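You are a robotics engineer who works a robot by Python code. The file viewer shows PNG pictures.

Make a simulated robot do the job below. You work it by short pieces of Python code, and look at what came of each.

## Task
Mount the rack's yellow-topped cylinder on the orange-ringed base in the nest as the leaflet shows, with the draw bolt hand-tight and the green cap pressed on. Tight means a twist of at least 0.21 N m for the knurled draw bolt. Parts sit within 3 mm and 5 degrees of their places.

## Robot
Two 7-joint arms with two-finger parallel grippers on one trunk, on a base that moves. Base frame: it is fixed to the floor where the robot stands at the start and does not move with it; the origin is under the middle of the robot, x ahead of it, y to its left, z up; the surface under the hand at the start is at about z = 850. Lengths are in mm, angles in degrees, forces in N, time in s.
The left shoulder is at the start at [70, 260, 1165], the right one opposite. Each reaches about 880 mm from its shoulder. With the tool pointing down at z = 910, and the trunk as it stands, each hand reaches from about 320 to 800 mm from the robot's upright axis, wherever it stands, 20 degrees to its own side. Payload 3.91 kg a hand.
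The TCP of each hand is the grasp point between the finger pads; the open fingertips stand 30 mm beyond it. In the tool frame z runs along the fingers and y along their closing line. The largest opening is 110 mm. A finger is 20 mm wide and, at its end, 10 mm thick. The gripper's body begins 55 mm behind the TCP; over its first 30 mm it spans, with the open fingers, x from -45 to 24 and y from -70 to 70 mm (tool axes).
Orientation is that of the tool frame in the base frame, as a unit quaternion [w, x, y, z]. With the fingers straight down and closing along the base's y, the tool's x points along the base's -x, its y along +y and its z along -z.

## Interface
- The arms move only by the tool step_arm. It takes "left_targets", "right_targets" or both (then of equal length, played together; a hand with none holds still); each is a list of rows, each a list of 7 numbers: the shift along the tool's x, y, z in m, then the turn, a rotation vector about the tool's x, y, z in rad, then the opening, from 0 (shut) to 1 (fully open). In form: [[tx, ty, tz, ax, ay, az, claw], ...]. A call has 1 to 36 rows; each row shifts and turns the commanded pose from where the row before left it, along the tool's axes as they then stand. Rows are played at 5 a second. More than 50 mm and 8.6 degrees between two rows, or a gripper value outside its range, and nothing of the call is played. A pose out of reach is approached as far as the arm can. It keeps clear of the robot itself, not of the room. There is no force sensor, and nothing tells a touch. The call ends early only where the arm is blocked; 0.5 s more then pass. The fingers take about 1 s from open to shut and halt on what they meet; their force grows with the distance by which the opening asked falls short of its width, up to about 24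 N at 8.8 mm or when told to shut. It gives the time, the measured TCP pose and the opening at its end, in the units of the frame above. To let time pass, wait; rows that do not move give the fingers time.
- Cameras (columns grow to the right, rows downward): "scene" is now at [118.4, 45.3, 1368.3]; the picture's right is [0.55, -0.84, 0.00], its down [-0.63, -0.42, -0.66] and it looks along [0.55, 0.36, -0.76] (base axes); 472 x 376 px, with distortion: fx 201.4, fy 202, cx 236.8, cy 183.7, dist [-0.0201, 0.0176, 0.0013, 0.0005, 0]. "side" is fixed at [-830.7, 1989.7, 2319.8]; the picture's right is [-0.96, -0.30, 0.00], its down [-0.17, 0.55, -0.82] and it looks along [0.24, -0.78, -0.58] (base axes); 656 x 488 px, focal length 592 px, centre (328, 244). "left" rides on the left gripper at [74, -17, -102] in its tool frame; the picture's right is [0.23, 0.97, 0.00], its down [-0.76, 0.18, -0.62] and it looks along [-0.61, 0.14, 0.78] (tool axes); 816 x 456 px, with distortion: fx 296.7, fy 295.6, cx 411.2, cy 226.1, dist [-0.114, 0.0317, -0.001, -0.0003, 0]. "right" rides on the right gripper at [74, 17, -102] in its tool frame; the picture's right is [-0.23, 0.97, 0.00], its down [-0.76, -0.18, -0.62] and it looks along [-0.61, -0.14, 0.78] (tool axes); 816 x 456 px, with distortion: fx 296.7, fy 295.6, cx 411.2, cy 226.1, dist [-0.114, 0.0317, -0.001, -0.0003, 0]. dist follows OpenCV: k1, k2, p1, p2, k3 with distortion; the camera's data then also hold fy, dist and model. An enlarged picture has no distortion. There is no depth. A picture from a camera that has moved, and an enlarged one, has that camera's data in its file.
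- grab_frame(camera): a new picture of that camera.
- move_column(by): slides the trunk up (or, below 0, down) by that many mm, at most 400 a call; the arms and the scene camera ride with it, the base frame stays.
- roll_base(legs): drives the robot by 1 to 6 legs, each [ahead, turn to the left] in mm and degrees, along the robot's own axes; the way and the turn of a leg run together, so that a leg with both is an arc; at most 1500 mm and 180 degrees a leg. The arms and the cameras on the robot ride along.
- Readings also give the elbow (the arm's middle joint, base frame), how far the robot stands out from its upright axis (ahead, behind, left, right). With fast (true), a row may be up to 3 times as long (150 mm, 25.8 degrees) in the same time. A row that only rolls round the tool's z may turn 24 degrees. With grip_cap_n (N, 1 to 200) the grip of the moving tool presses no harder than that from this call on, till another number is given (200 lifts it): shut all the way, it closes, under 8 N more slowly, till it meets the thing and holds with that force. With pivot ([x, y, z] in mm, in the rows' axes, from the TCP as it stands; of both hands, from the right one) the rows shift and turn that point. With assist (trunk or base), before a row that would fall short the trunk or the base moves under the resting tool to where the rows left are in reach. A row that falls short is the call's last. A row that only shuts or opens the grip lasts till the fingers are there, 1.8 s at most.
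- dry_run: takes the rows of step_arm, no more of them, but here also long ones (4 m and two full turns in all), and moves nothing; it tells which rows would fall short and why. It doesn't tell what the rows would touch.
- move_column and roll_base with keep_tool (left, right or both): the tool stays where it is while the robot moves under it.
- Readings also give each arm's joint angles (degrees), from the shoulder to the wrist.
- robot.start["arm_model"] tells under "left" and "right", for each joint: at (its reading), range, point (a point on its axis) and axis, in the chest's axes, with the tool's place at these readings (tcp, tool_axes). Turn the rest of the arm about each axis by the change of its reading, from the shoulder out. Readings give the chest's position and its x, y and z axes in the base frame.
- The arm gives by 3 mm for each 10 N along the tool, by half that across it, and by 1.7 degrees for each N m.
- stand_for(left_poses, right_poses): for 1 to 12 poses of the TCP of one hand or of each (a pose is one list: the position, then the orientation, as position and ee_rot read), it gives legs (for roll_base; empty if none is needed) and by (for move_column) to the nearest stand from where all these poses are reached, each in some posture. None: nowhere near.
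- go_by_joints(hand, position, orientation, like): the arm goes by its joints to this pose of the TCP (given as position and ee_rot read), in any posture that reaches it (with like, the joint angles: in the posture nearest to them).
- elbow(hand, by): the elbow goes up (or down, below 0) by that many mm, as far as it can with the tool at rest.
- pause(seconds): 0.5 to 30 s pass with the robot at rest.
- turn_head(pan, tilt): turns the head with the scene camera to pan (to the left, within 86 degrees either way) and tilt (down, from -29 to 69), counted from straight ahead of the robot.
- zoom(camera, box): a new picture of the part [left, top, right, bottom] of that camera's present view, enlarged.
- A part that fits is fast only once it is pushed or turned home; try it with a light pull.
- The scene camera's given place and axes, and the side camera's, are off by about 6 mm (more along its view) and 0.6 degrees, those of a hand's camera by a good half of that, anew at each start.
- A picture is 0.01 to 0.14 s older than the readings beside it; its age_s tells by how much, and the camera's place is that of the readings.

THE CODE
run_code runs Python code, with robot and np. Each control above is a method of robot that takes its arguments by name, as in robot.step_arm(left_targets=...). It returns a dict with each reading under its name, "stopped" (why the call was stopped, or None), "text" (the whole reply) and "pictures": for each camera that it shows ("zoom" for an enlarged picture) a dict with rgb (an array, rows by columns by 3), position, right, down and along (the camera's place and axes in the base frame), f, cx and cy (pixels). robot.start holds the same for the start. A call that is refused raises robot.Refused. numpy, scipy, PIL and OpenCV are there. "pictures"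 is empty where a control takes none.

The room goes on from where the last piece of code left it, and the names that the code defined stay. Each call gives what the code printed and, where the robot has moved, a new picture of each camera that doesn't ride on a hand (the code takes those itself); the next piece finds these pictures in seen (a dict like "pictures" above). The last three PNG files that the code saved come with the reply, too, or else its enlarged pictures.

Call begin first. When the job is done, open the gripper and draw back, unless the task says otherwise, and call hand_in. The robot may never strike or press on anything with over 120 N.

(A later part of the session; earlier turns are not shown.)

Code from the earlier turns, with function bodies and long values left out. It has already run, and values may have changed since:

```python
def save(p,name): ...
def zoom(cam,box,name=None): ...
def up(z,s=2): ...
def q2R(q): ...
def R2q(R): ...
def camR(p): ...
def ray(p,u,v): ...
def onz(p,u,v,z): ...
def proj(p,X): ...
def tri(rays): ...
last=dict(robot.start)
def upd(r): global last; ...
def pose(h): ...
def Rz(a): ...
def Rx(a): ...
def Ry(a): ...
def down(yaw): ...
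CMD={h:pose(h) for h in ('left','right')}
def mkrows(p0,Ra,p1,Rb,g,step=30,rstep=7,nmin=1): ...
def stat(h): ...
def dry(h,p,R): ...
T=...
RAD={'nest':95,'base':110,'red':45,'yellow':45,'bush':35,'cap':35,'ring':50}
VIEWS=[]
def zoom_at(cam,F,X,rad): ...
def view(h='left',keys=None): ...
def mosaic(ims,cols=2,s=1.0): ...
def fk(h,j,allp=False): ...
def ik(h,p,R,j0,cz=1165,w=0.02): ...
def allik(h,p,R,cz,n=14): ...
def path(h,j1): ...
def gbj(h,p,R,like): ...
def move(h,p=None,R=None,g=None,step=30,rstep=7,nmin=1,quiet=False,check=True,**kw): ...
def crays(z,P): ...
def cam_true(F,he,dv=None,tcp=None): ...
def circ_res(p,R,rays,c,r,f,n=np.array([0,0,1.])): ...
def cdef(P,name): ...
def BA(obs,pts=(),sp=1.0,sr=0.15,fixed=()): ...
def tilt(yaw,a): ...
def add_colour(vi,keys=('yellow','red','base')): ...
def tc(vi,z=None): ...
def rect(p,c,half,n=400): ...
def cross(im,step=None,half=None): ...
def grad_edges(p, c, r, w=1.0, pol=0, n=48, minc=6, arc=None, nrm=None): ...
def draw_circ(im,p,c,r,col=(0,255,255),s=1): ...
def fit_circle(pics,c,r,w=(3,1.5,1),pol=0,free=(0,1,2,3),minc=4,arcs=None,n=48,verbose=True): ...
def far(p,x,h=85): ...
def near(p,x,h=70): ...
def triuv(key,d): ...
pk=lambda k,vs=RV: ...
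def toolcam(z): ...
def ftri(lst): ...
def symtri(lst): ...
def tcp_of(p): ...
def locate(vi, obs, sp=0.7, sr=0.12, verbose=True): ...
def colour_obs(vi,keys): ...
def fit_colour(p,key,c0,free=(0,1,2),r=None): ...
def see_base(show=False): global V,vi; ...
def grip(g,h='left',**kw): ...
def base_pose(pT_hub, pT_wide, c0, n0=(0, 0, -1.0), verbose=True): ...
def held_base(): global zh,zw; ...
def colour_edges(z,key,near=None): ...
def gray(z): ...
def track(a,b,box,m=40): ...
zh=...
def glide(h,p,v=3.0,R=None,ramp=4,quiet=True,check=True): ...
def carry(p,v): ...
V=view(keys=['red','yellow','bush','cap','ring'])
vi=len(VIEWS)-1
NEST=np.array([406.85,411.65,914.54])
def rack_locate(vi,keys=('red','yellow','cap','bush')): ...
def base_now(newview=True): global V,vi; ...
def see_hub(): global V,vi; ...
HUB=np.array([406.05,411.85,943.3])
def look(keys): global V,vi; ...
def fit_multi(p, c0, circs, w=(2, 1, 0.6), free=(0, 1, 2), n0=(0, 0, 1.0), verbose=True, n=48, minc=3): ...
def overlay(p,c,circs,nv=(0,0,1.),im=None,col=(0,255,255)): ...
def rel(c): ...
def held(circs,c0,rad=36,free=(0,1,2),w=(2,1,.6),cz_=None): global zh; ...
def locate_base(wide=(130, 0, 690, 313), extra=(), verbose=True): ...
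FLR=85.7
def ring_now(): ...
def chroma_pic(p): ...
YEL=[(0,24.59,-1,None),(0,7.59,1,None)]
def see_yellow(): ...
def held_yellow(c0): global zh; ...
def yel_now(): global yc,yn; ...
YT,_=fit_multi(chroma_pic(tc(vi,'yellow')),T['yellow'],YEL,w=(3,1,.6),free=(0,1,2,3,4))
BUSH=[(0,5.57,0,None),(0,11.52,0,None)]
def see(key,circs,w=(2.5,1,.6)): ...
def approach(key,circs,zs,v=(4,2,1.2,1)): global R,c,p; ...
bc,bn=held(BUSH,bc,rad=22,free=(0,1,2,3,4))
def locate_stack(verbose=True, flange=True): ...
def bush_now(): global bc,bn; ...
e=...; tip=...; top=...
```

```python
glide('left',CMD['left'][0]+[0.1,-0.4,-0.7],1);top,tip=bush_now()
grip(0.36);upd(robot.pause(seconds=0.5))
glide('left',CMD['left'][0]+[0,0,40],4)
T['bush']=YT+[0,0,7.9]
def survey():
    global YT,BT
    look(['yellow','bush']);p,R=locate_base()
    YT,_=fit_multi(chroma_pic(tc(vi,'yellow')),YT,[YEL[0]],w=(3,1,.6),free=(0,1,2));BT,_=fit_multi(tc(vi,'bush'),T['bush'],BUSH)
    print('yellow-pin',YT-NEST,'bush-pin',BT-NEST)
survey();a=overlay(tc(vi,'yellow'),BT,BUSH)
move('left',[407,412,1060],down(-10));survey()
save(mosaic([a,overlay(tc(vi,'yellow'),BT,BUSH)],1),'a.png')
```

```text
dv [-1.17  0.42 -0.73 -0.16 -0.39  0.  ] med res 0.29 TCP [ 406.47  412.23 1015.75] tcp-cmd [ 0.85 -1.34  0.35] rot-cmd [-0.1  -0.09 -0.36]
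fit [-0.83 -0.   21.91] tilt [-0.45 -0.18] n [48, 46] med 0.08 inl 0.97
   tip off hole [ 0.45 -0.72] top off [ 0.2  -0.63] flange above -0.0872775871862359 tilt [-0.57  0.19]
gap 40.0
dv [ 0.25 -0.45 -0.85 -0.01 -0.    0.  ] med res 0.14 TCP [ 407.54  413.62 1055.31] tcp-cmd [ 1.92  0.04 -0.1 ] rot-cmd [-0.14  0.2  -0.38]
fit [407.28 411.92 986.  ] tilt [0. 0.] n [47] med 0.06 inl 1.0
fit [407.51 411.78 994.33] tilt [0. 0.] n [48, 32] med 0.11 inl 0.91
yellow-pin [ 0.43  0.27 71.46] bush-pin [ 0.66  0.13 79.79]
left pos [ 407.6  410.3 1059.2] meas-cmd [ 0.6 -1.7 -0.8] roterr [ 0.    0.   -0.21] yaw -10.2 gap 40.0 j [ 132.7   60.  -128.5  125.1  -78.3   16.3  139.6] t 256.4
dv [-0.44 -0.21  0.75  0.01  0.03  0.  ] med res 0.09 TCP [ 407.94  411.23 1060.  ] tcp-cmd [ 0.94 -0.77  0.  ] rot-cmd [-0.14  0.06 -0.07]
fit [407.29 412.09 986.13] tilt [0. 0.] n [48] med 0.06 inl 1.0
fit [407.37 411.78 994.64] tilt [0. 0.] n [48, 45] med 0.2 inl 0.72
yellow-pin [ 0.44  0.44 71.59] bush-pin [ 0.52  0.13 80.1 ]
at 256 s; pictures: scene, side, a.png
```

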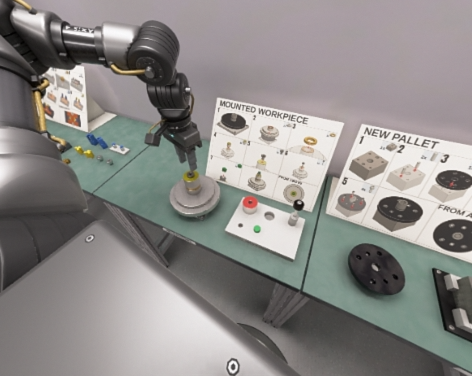

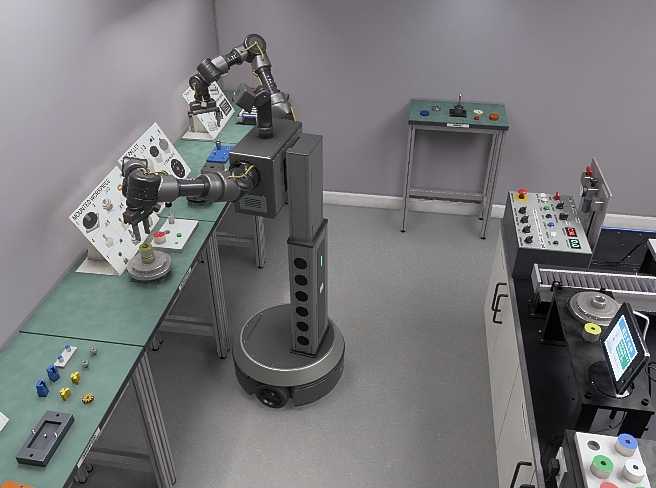

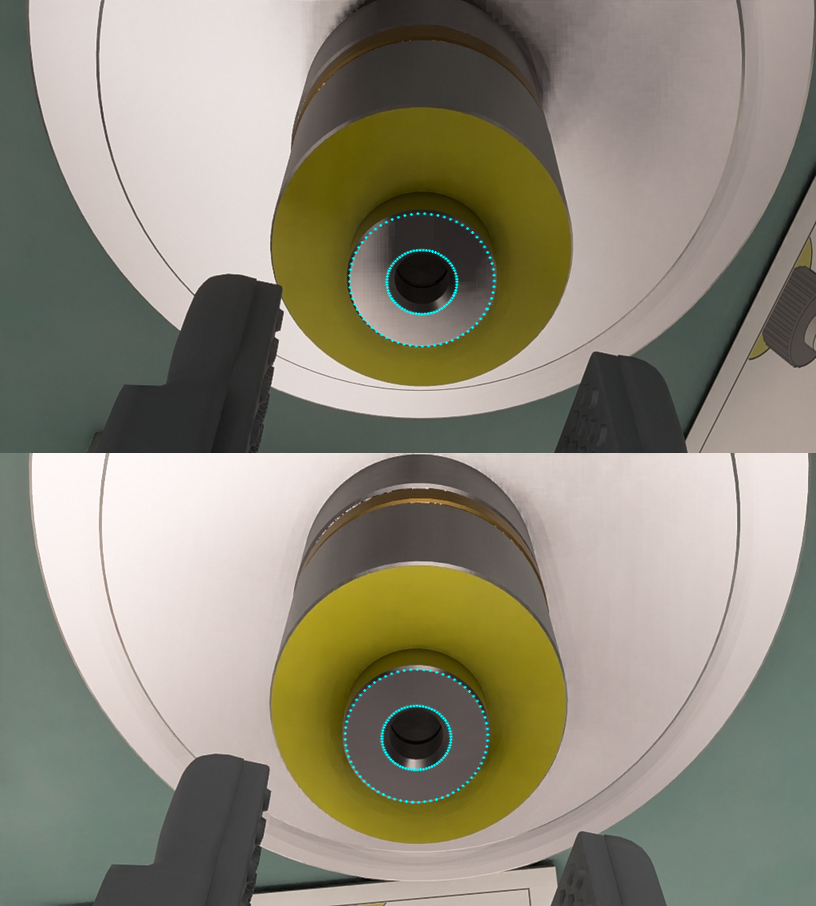

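```python
r=upd(robot.move_column(by=70));cz=last['chest position'][2];print(cz)
for h in CMD: CMD[h]=(CMD[h][0]+[0,0,70],CMD[h][1])
stat('left')
move('left',[450,250,1110],down(-60),g=0.45)
move('left',[494,87,1090],down(-79))
move('left',[494,87,1045],step=15)
T['bolt']=np.array([494.17,86.89,985.04]);RAD['bolt']=28
look(['bolt'])
save(mosaic([V['F'],overlay(tc(vi,'bolt'),T['bolt'],[(0,6,0,None),(-6,15,0,None),(-20,15,0,None)])],1),'a.png')
```

```text
1300.0
left pos [ 409.1  410.8 1130.1] meas-cmd [ 2.1 -1.2  0.1] roterr [ 0.    0.   -0.33] yaw -10.3 gap 40.0 j [ 133.9   59.5 -130.   125.   -77.5   16.6  139.5] t 257.9
left pos [ 451.3  247.3 1109.7] meas-cmd [ 1.3 -2.7 -0.3] roterr [ 0.07  0.35 -0.26] yaw -60.3 gap 50.1 j [ 122.1   34.  -122.   122.6  -65.4   15.8  114.1] t 260.7
left pos [ 494.8   84.7 1092.5] meas-cmd [ 0.8 -2.3  2.5] roterr [-0.21  0.47 -0.29] yaw -79.3 gap 50.1 j [ 115.5    9.2 -117.6  103.8  -61.6   19.6  103.9] t 262.6
left pos [ 494.9   86.4 1045.2] meas-cmd [ 0.9 -0.6  0.2] roterr [-0.21  0.47 -0.29] yaw -79.3 gap 50.1 j [ 110.2    8.7 -119.3  103.2  -60.2   14.2  103.6] t 264.3
at 264 s; pictures: scene, side, a.png
```

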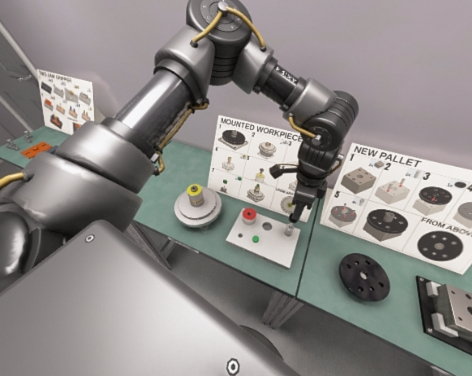

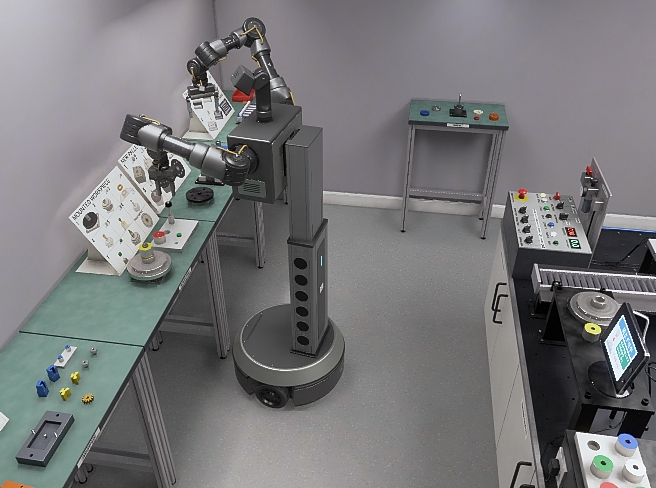

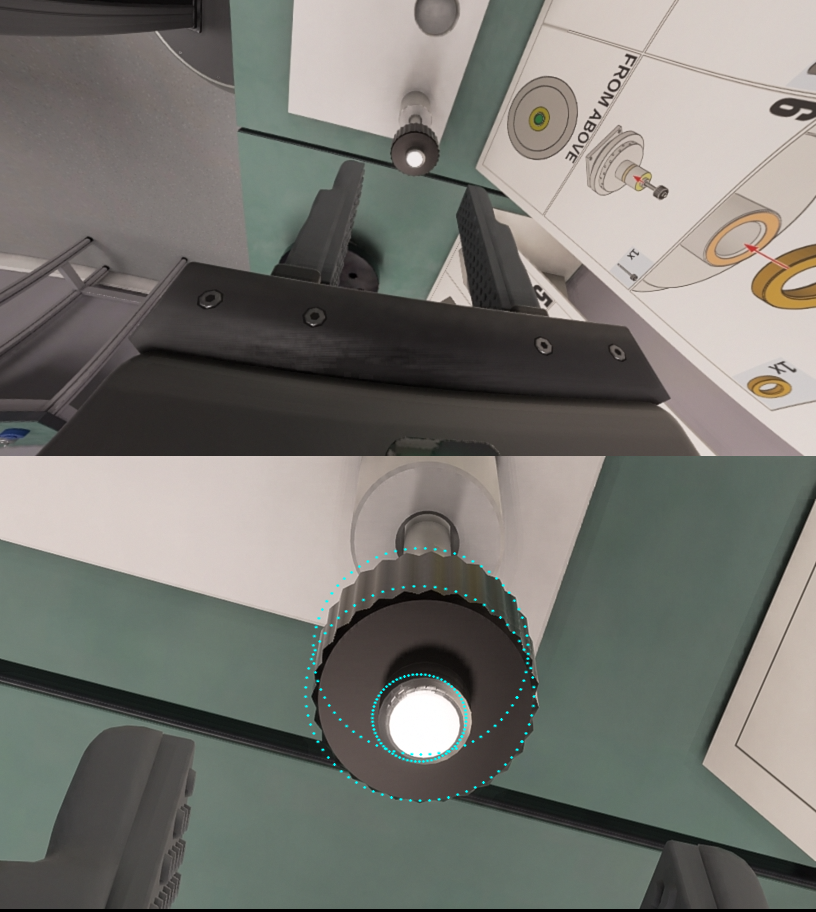

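```python
pbs=pk('bolt',[6,7,8,9,10])
ims=[cross(rect(p,np.array([494.2,86.9,986.]),12,300)) for p in pbs]+[cross(rect(p,np.array([494.2,86.9,916.3]),18,300)) for p in pbs]
save(mosaic(ims,5),'a.png')
hold_o=fit_circle(pbs,[494.3,87,916.3],13,w=(1.5,1,.6),pol=0,minc=2)
hold_i=fit_circle(pbs,hold_o[:3],5.5,w=(1,.6),pol=1,arcs=near,free=(3,),minc=2)
```

```text
circle [494.39  86.72 915.79  13.03] n 210 med 0.1 inl 0.95
circle [494.39  86.72 915.79   4.93] n 230 med 0.35 inl 0.92
at 264 s; pictures: a.png
```

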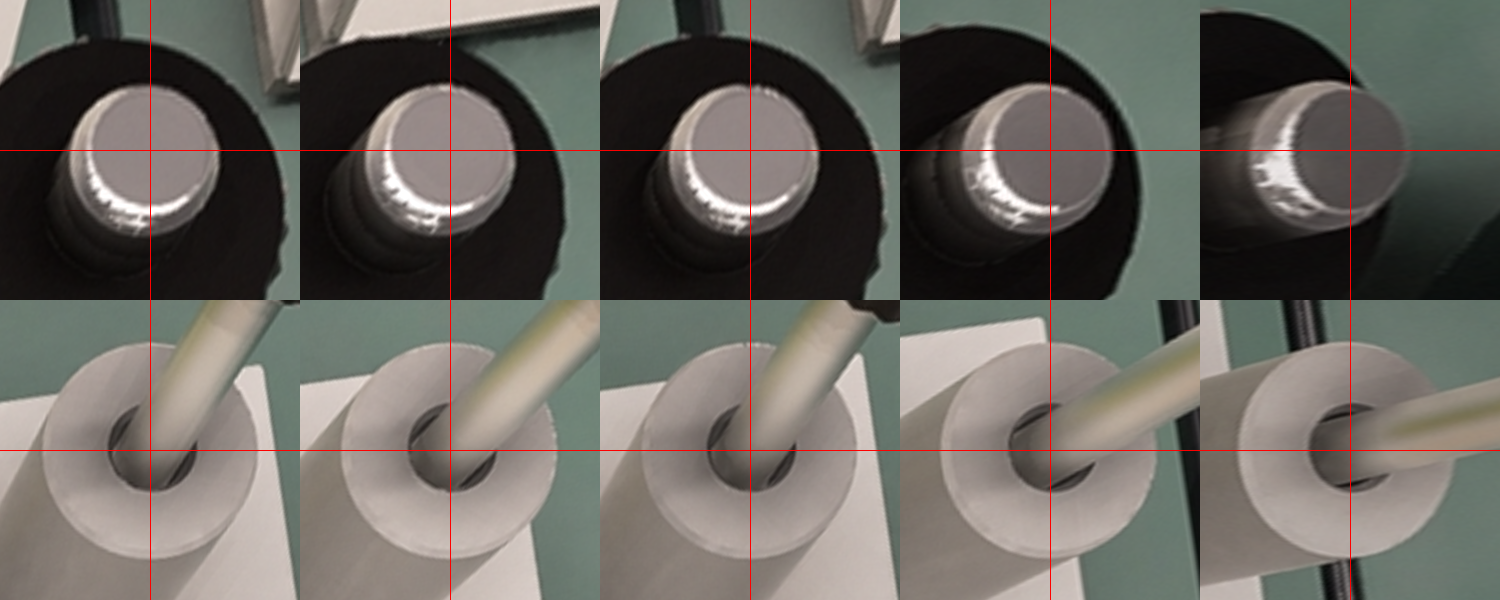

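```python
T['bolt']=np.array([494.2,86.88,986.0])
p_=tc(vi,'bolt')
sc,_=fit_multi(p_,T['bolt'],[(0,4.6,-1,None)],w=(2.5,1,.6),free=(0,1));print(sc)
st=fit_circle([p_],sc,4.6,w=(.6,.5),pol=-1,free=(0,1,3))
kn=fit_circle([p_],[st[0],st[1],979],13.7,w=(1,.6,.5),pol=0,free=(2,3),minc=2)
hh=fit_circle([p_],hold_o[:3]+st[:3]-T['bolt'],13.03,w=(1.5,1,.6),pol=0,free=(0,1),minc=1.5,arcs=lambda p,x:near(p,x,100))
print('holder rel stud',hh[:3]-st[:3],'before',hold_o[:3]-T['bolt'])
BOLT=[(0,st[3],-1,None),(kn[2]-986,kn[3],0,None)]
a=overlay(p_,st[:3],BOLT)
c=st[:3];p,R=rel(c)
approach('bolt',BOLT,(32,14))
save(mosaic([a,overlay(tc(vi,'bolt'),c,BOLT)],1),'a.png')
```

```text
fit [494.89  86.8  986.  ] tilt [0. 0.] n [45] med 0.43 inl 0.82
[494.89  86.8  986.  ]
circle [494.96  86.76 986.     4.52] n 48 med 0.17 inl 0.83
circle [494.96  86.76 980.12  14.08] n 41 med 0.38 inl 0.73
circle [495.03  86.75 915.79  13.03] n 40 med 0.1 inl 0.9
holder rel stud [  0.07  -0.01 -70.21] before [  0.19  -0.16 -70.21]
TCP [ 495.42   84.79 1046.07] tcp-cmd [ 1.42 -2.21  1.07] in tool [ 1.95  0.44 60.07]
fit [493.32  86.06 985.77] tilt [0. 0.] n [48, 42] med 0.26 inl 0.84
TCP [ 493.24   87.2  1018.46] tcp-cmd [-0.48 -0.98  1.53] in tool [-1.17  0.17 32.69]
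fit [493.85  86.41 985.46] tilt [0. 0.] n [48, 41] med 0.22 inl 0.9
TCP [493.35  86.34 999.5 ] tcp-cmd [-0.42 -1.16  1.26] in tool [-0.04  0.6  14.04]
at 269 s; pictures: scene, side, a.png
```

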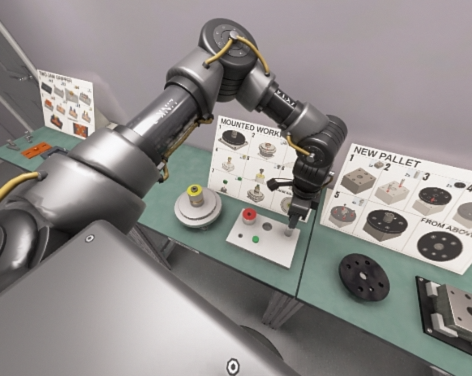

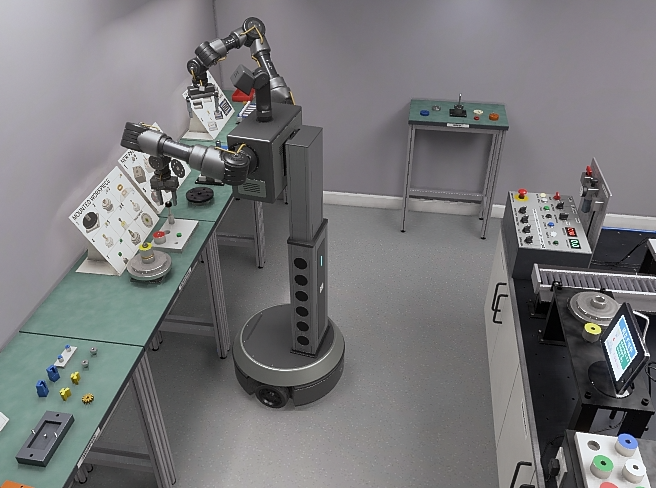

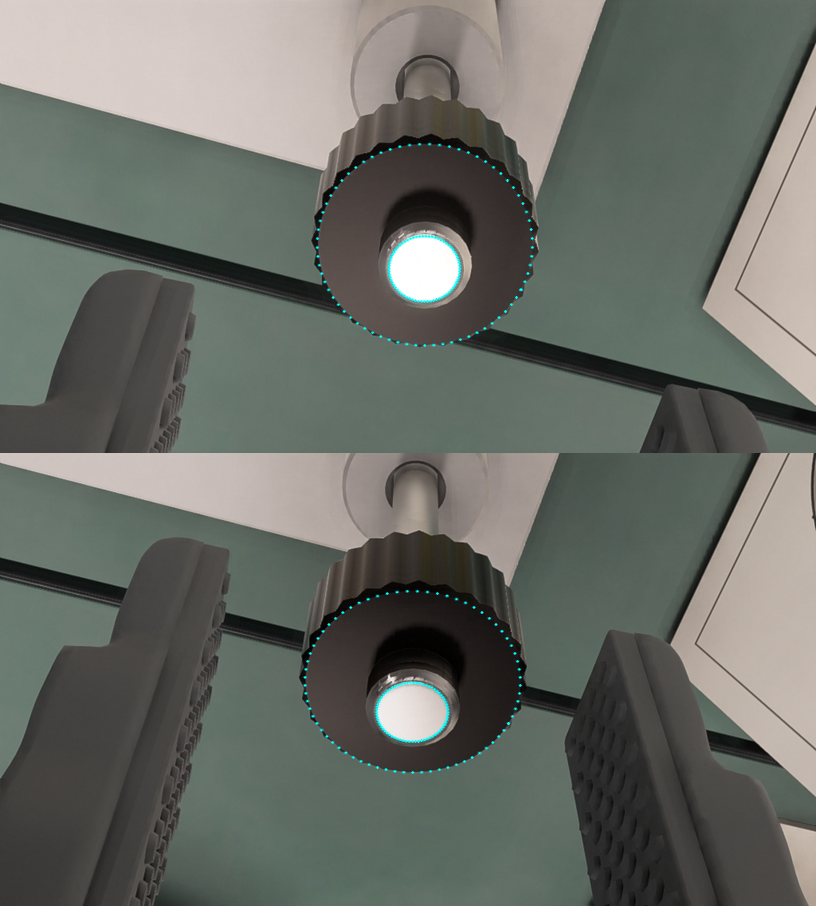

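```python
approach('bolt',BOLT,(6,),v=(1.5,))
if abs((R.T@(c-p))[0])>0.6: approach('bolt',BOLT,(6,),v=(1.5,))
grip(0);upd(robot.pause(seconds=1));print(last['left_finger_gap'])
kc,kn_=held(BOLT,R.T@(c-p),rad=28,cz_=[0,0,18])
glide('left',CMD['left'][0]+[0,0,15],1.5);kc,kn_=held(BOLT,kc,rad=28,cz_=[0,0,18])
glide('left',CMD['left'][0]+[0,0,35],2.5,quiet=False);kc,kn_=held(BOLT,kc,rad=28,cz_=[0,0,18])
glide('left',CMD['left'][0]+[0,0,30],3,quiet=False);kc,kn_=held(BOLT,kc,rad=28,cz_=[0,0,18])
zt=toolcam(zoom('left',[330,85,500,215]))
save(mosaic([overlay(zh,kc,BOLT,kn_),zt],1),'a.png');save(up(zoom('side',[135,170,215,240]),1.5),'b.png');save(up(zoom('scene',[250,160,335,250]),1.5),'c.png')
```

```text
fit [494.06  86.54 985.63] tilt [0. 0.] n [48, 37] med 0.19 inl 0.93
TCP [493.9   86.8  991.26] tcp-cmd [-0.17 -0.74  1.06] in tool [-0.29  0.17  5.63]
gap 29.0
29.0
fit [-0.03 -0.16  5.09] tilt [0. 0.] n [48, 42] med 0.23 inl 0.91
fit [-0.01 -0.15  5.07] tilt [0. 0.] n [48, 39] med 0.26 inl 0.92
left pos [ 492.8   87.1 1039.1] meas-cmd [-1.27 -0.44 -1.1 ] roterr [ 0.16  0.02 -0.45] yaw -79.4 gap 29.0 j [ 109.5    8.5 -119.9  103.5  -59.9   12.9  103.9] t 279.8
fit [-0.01 -0.13  5.1 ] tilt [0. 0.] n [48, 39] med 0.24 inl 0.86
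left pos [ 494.3   86.2 1069.3] meas-cmd [ 0.23 -1.34 -0.9 ] roterr [ 0.16  0.02 -0.45] yaw -79.4 gap 29.0 j [ 112.6    9.2 -117.9  104.1  -61.7   16.1  103.9] t 282.6
fit [-0.04 -0.13  5.13] tilt [0. 0.] n [48, 39] med 0.24 inl 0.9
at 283 s; pictures: scene, side, a.png, b.png, c.png
```

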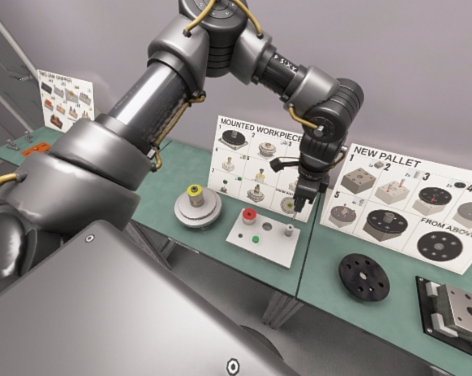

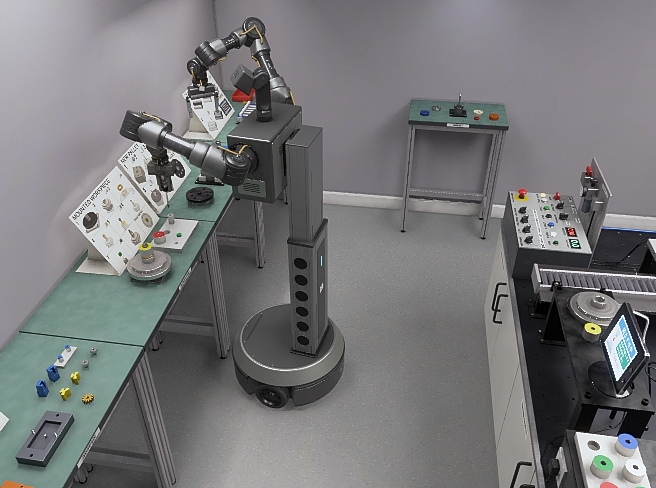

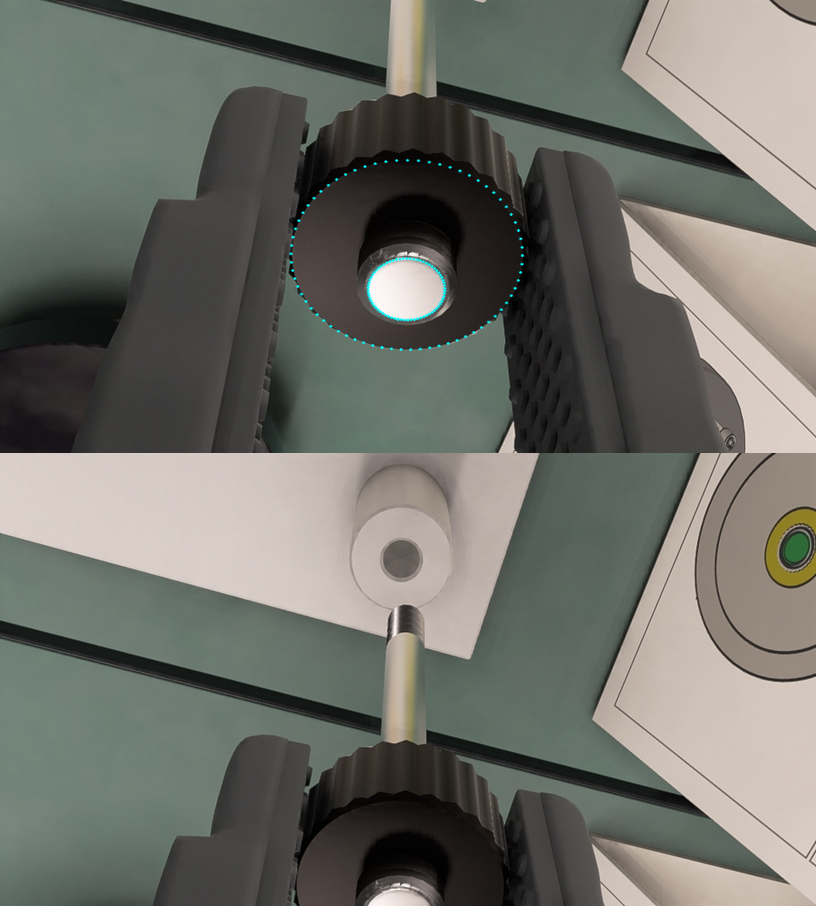

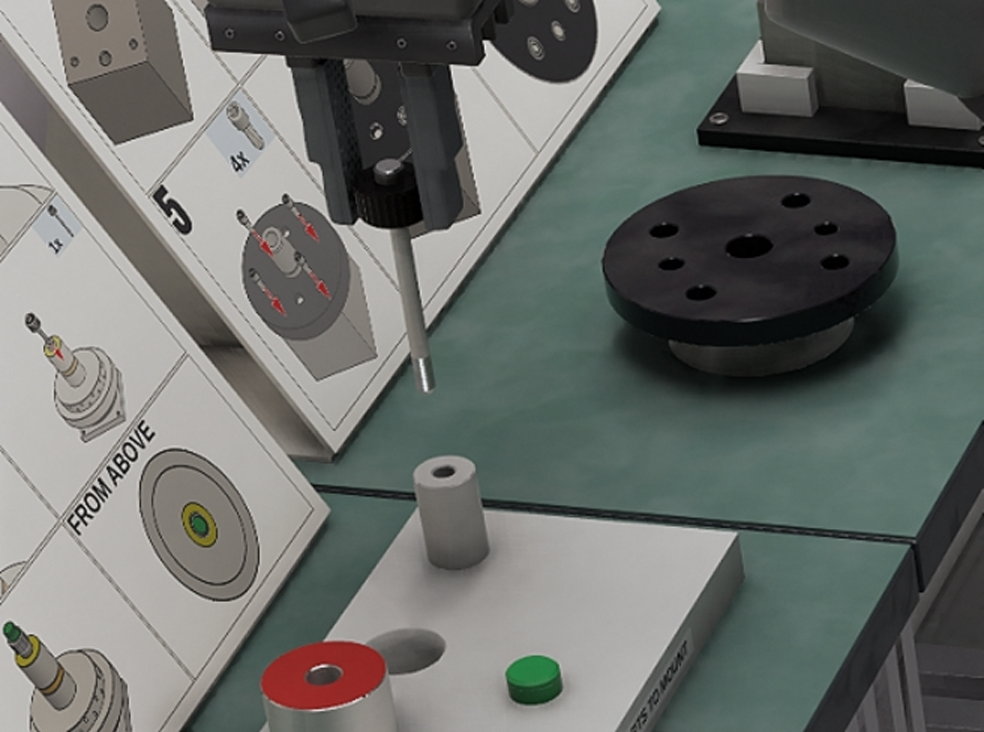

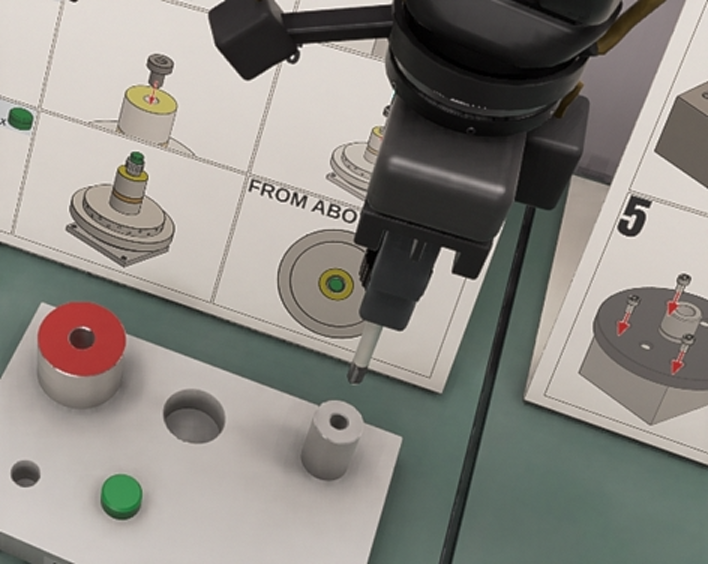

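```python
def tip_in_tool(show=False):
    # silhouette of the threaded end in the hand camera
    global zt
    zt=toolcam(zoom('left',[350,85,486,161]));return zt
zt=tip_in_tool();im=zt['rgb'].copy()
for zz,col in ((110,(255,0,0)),(115,(0,255,255)),(120,(255,0,255))): overlay(zt,np.array([0,-0.13,zz]),[(0,4,0,None)],(0,0,-1),im,col)
zs=zoom('side',[135,170,215,240]);p,R=pose('left')
# length from the side view: compare stud top and tip rows
uv_top=np.array([389,166])/1.5;uv_tip=np.array([428,389])/1.5
top=p+R@kc;d=uv_top-proj(zs,top)[0]
Ls=np.arange(90,130,0.25);er=[np.linalg.norm(proj(zs,top-[0,0,L])[0]+d-uv_tip) for L in Ls];print('length',Ls[np.argmin(er)],min(er),zs['rgb'].shape)
save(up(im,1.5),'a.png')
move('left',[494,87,1140],step=15)
move('left',[407,412,1140],down(-40),step=20)
```

```text
length 106.75 1.3165393399856407 (488, 656, 3)
left pos [ 494.3   86.9 1142.2] meas-cmd [ 0.3 -0.1  2.2] roterr [ 0.16  0.02 -0.45] yaw -79.4 gap 29.0 j [ 120.9   10.2 -115.3  104.   -64.1   24.9  103.3] t 284.3
left pos [ 409.7  411.6 1138.6] meas-cmd [ 2.7 -0.4 -1.4] roterr [-0.03  0.25 -0.5 ] yaw -40.5 gap 29.0 j [ 134.4   59.2 -129.   124.2  -78.8   18.2  108.8] t 288.1
at 288 s; pictures: scene, side, a.png
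```

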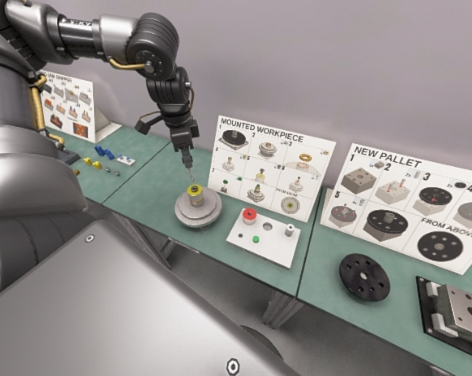

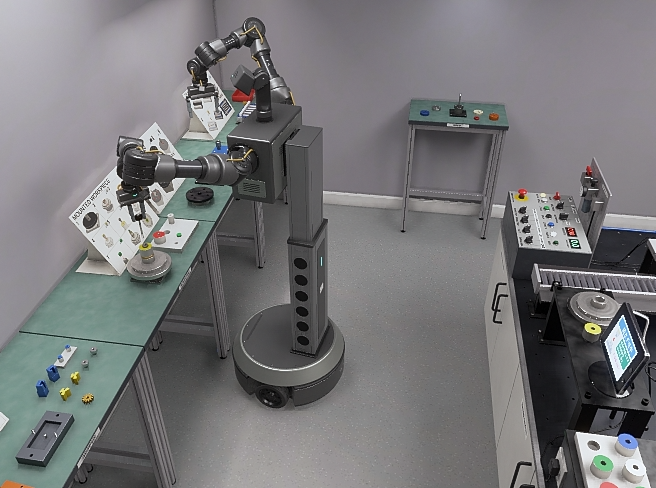

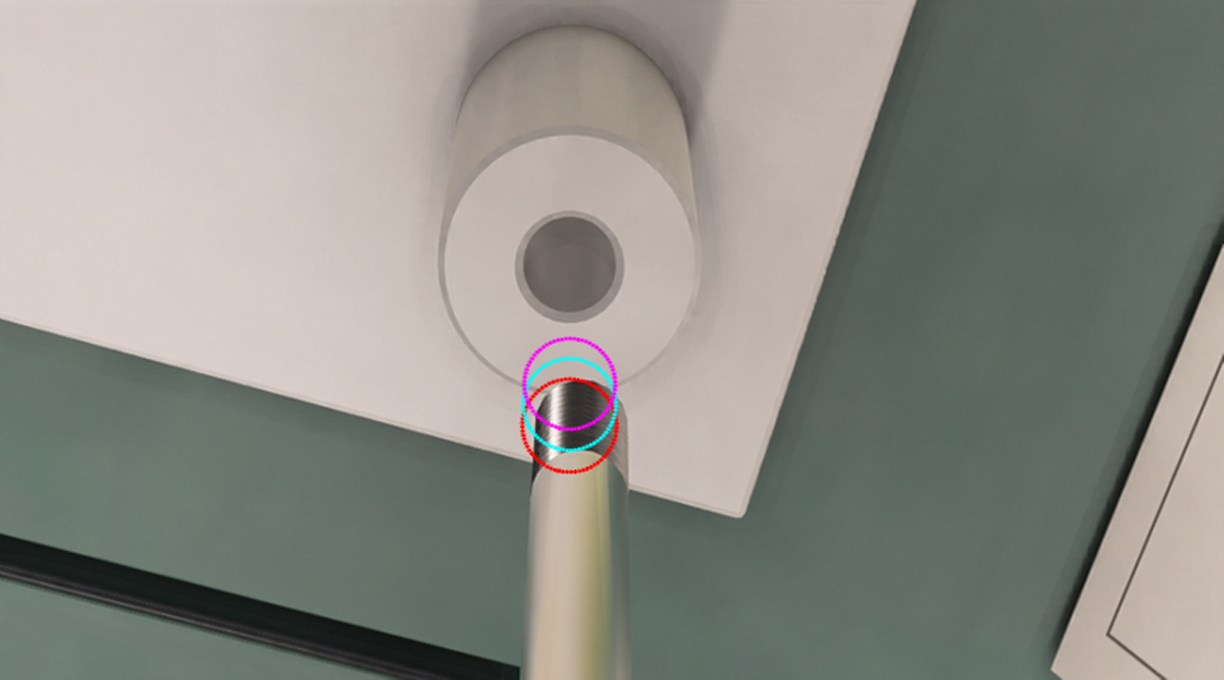

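```python
KT=np.array([-0.2,0.8,111.0])
move('left',[405,412,1125],down(12),step=10)
T['bush']=BT.copy();T['yellow']=YT.copy()
def bolt_now():
    global kc
    look(['yellow']);p,R=locate_stack();kc,_=held(BOLT,kc,rad=28,cz_=[0,0,18]);top=p+R@kc;tip=p+R@(KT+[0,0,kc[2]-5.1])
    print('   tip off bush',(tip-BT)[:2],'off pin',(tip-NEST)[:2],'top off bush',(top-BT)[:2],'tip above bush',(tip[2]-BT[2]).round(2),'knob gap',(top[2]-20-BT[2]).round(2));return top,tip
top,tip=bolt_now()
glide('left',CMD['left'][0]+[*(0.8*(BT-tip)[:2]),BT[2]+5-tip[2]],2);top,tip=bolt_now()
zt=tip_in_tool()
save(up(overlay(zt,KT-[0,0,1],[(0,4,0,None)],(0,0,-1)),1.3),'a.png');save(up(zoom('side',[120,210,170,260]),1.5),'b.png');save(up(zoom('scene',[165,155,225,215]),1.5),'c.png')
```

```text
left pos [ 406.2  411.6 1125.3] meas-cmd [ 1.2 -0.4  0.3] roterr [ 0.01 -0.11 -0.29] yaw 11.7 gap 29.0 j [ 133.    60.1 -129.3  125.4  -77.8   15.8  161.6] t 290.2
dv [ 0.86  0.19  1.11  0.06  0.04 -0.  ] med res 0.11 TCP [ 406.84  411.71 1125.48] tcp-cmd [ 1.84 -0.29  0.48] rot-cmd [-0.01  0.03 -0.39]
fit [ 3.5  -0.8   0.98] tilt [0. 0.] n [29, 43] med 0.68 inl 0.56
   tip off bush [-0.56  0.73] off pin [-0.03  0.86] top off bush [-3.81 -1.56] tip above bush 23.97 knob gap 109.87
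dv [ 0.7   0.62  0.85  0.15  0.   -0.  ] med res 0.1 TCP [ 407.26  411.09 1106.59] tcp-cmd [ 1.81 -0.32  0.56] rot-cmd [-0.   -0.02 -0.48]
fit [ 3.45 -0.79  1.04] tilt [0. 0.] n [29, 42] med 0.91 inl 0.52
   tip off bush [-0.04  0.14] off pin [0.48 0.27] top off bush [-3.34 -2.15] tip above bush 5.02 knob gap 90.92
at 293 s; pictures: scene, side, a.png, b.png, c.png
```

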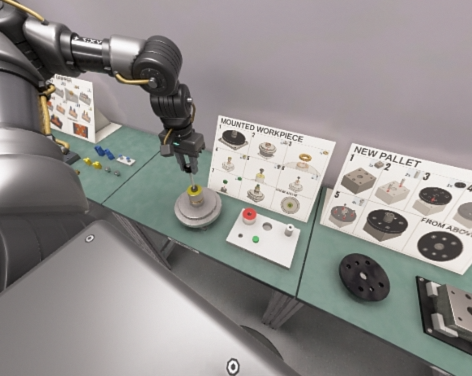

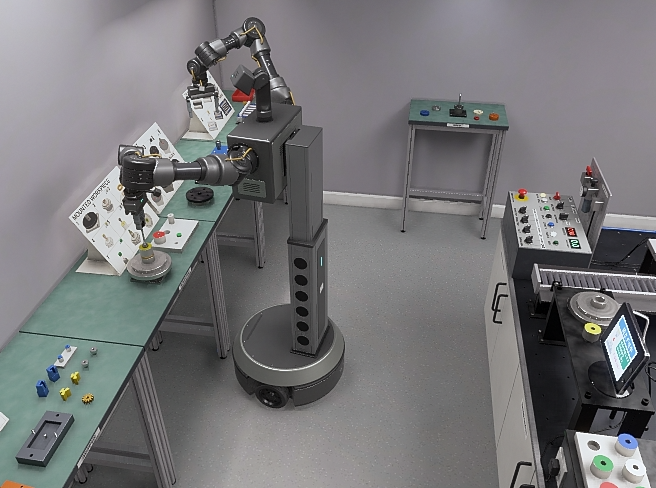

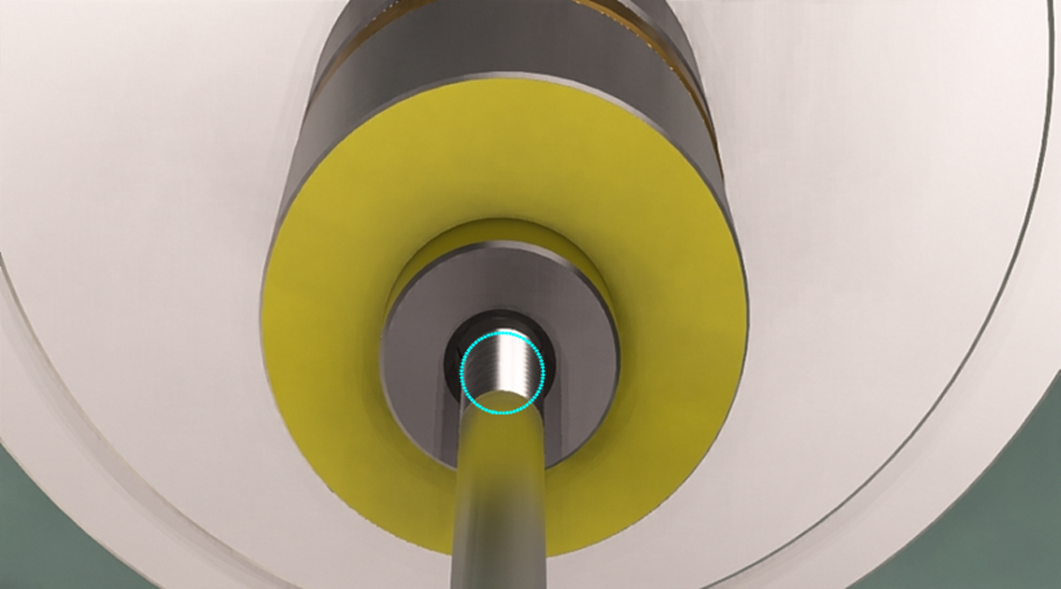

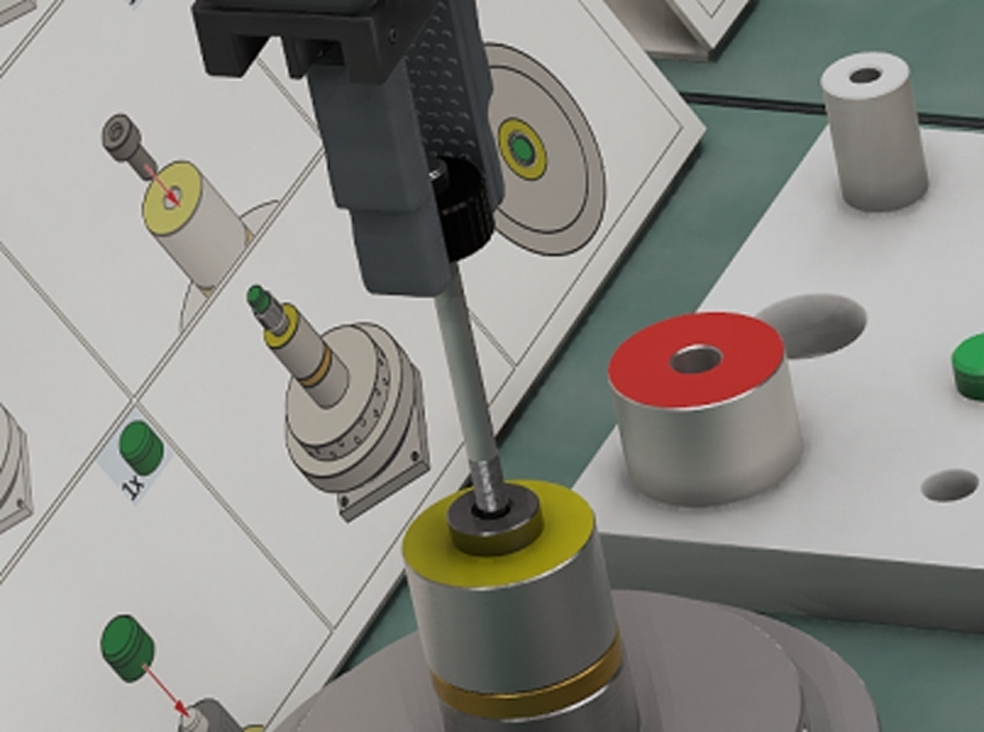

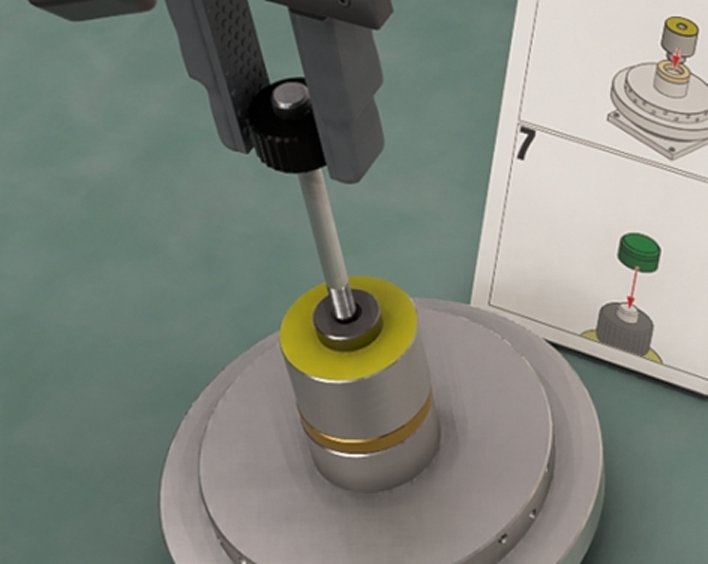

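```python
K0=np.array([-0.03,-0.14,5.1]);kc=K0.copy()
def knob_pic():
    global zh
    zh=toolcam(zoom_at('left',toolcam(VIEWS[-1]['F']),[0,0,18],28));return zh
def gam(z,g=0.5):
    d=dict(z);d['rgb']=(255*(z['rgb']/255.)**g).astype(np.uint8);return d
knob_pic();zk0=zh
save(up(overlay(gam(zh),K0,BOLT+[(-20,15,0,None)],(0,0,-1)),1.5),'a.png')
```

```text
at 293 s; pictures: a.png
```

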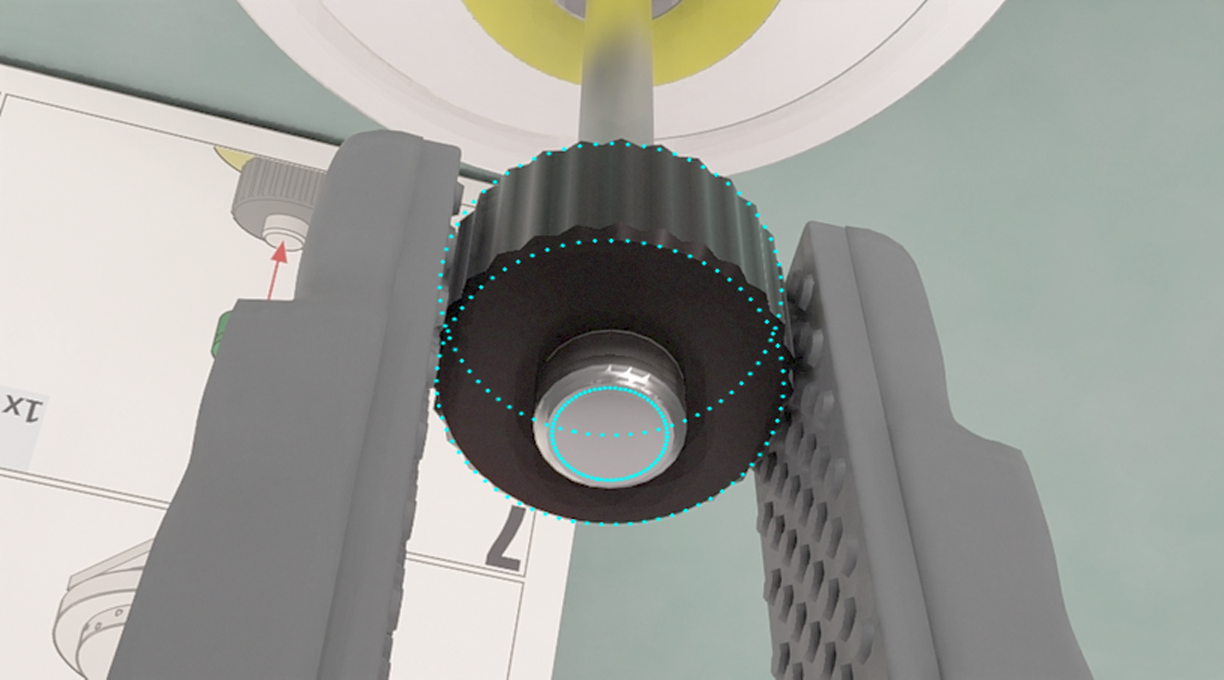

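```python
BOLT2=[(-5.9,14.3,1,(0,60)),(-1.0,6.0,-1,(0,70))]
def knob_z(c0):
    knob_pic();return fit_multi(gam(zh),c0,BOLT2,n0=(0,0,-1.),free=(2,),w=(1.5,.8),verbose=False)[0]
print(knob_z(K0));KZ0=knob_z(K0)[2]
def bolt_now():
    look(['yellow']);p,R=locate_stack(verbose=False);sl=knob_z(K0)[2]-KZ0;top=p+R@(K0+[0,0,sl]);tip=p+R@(KT+[0,0,sl])
    s=(top[2]-(BT[2]-10))/(top[2]-tip[2]);mid=top+(tip-top)*min(1,s)
    print('tcp-cmd',p-CMD['left'][0],'slip %.2f'%sl,'shank off bush',(mid-BT)[:2],'tip off pin',(tip-NEST)[:2],'tip above pin %.1f'%(tip[2]-NEST[2]),'knob gap %.2f'%(top[2]-20-BT[2]));return top,tip,mid,sl,p
top,tip,mid,sl,p=bolt_now()
for gapz,v in ((81,1),(72,1.5),(55,2),(35,2),(18,2),(9,1.5)):
    e=(BT-mid)[:2]
    glide('left',CMD['left'][0]+[*(0.4*e),BT[2]+20+gapz-top[2]],v);top,tip,mid,sl,p=bolt_now()
    if top[2]-20-BT[2]>gapz+2.2 or sl<-0.6: print('held up');break
save(mosaic([gam(zh),V['F']],1),'a.png');save(up(zoom('side',[120,215,170,265]),1.5),'b.png')
```

```text
[-0.03 -0.14  4.95]
tcp-cmd [ 1.81 -0.32  0.56] slip 0.00 shank off bush [-0.04  0.14] tip off pin [0.49 0.27] tip above pin 81.0 knob gap 86.85
tcp-cmd [ 1.51 -1.09  1.33] slip 0.00 shank off bush [-0.41 -0.68] tip off pin [ 0.12 -0.55] tip above pin 76.0 knob gap 81.77
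tcp-cmd [ 1.95 -0.98  0.66] slip 0.00 shank off bush [ 0.21 -0.36] tip off pin [ 0.73 -0.19] tip above pin 65.5 knob gap 71.33
tcp-cmd [ 1.29 -1.03  1.03] slip 0.00 shank off bush [-0.54 -0.35] tip off pin [-0.03 -0.03] tip above pin 49.6 knob gap 55.38
tcp-cmd [ 1.41 -1.24  0.12] slip -0.00 shank off bush [-0.22 -0.8 ] tip off pin [ 0.27 -0.37] tip above pin 28.3 knob gap 34.09
tcp-cmd [ 1.44 -1.38 -0.62] slip -0.00 shank off bush [-0.15 -0.76] tip off pin [ 0.24 -0.25] tip above pin 11.5 knob gap 17.26
tcp-cmd [ 1.3  -1.6   0.15] slip -0.00 shank off bush [-0.19 -0.72] tip off pin [ 0.21 -0.14] tip above pin 4.0 knob gap 9.77
at 308 s; pictures: scene, side, a.png, b.png
```

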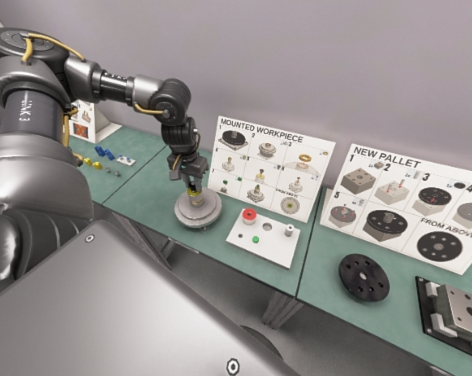

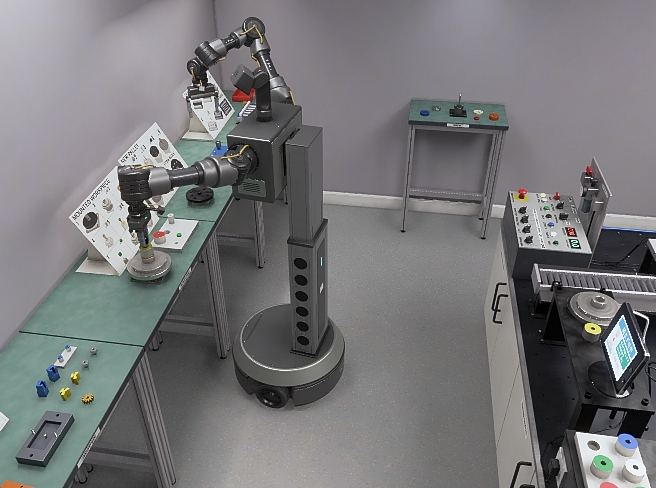

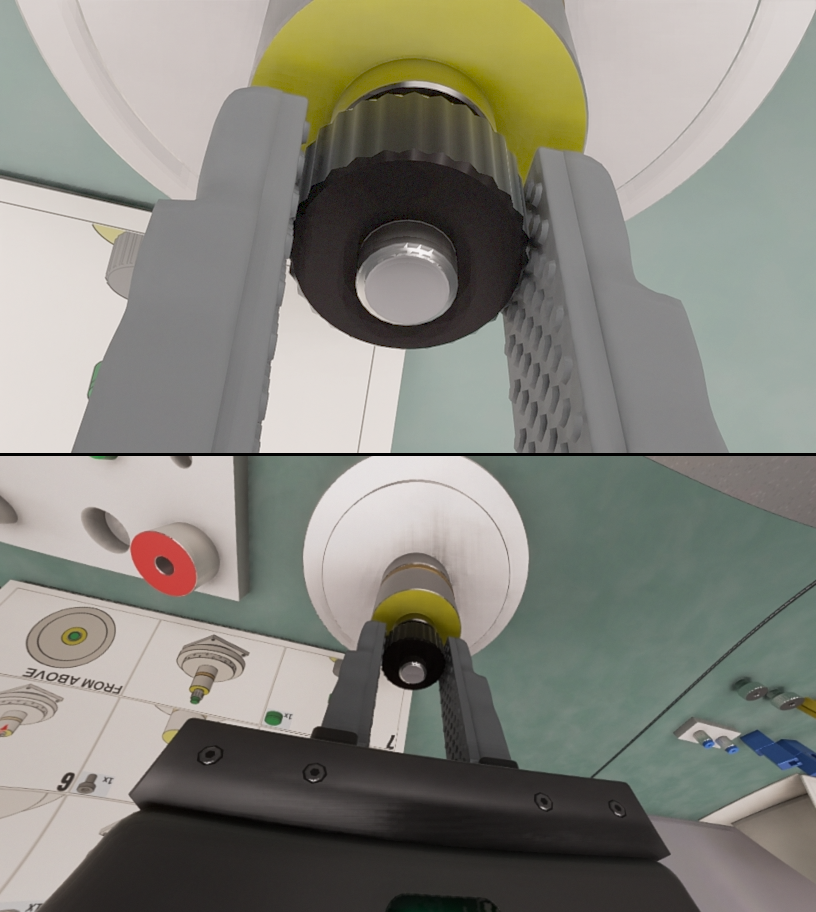

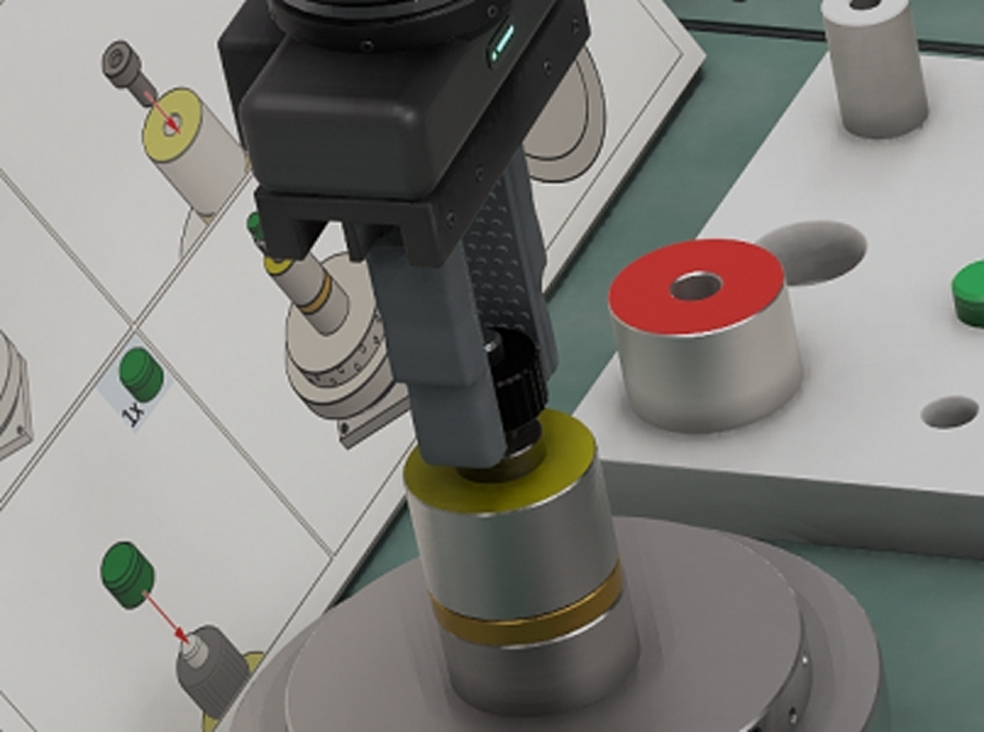

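```python
for i in range(7):
    z0=top[2]
    glide('left',CMD['left'][0]+[0,0.1 if i<3 else 0,-1.5],1);top,tip,mid,sl,p=bolt_now()
    if p[2]-CMD['left'][0][2]>1.9 or sl<-0.4: print('contact');break
stat('left')
```

```text
tcp-cmd [ 1.58 -1.28  1.15] slip -0.00 shank off bush [ 0.09 -0.32] tip off pin [0.5  0.23] tip above pin 3.5 knob gap 9.28
tcp-cmd [ 0.78 -1.4   0.71] slip 0.01 shank off bush [-0.73 -0.2 ] tip off pin [-0.36  0.62] tip above pin 1.5 knob gap 7.32
tcp-cmd [ 0.74 -1.12  1.41] slip 0.19 shank off bush [-0.75  0.19] tip off pin [-0.36  1.05] tip above pin 0.5 knob gap 6.34
tcp-cmd [ 0.74 -1.12  2.91] slip 0.19 shank off bush [-0.74  0.2 ] tip off pin [-0.35  1.06] tip above pin 0.5 knob gap 6.34
contact
left pos [ 406.5  411.4 1025.7] meas-cmd [ 0.6  -1.44  2.34] roterr [ 0.13 -0.1  -0.29] yaw 11.7 gap 29.0 j [ 115.    61.1 -128.2  123.3  -70.3    1.2  160.1] t 311.9
at 312 s; pictures: scene, side, 861_zoom.png, 862_zoom.png, 863_zoom.png
```

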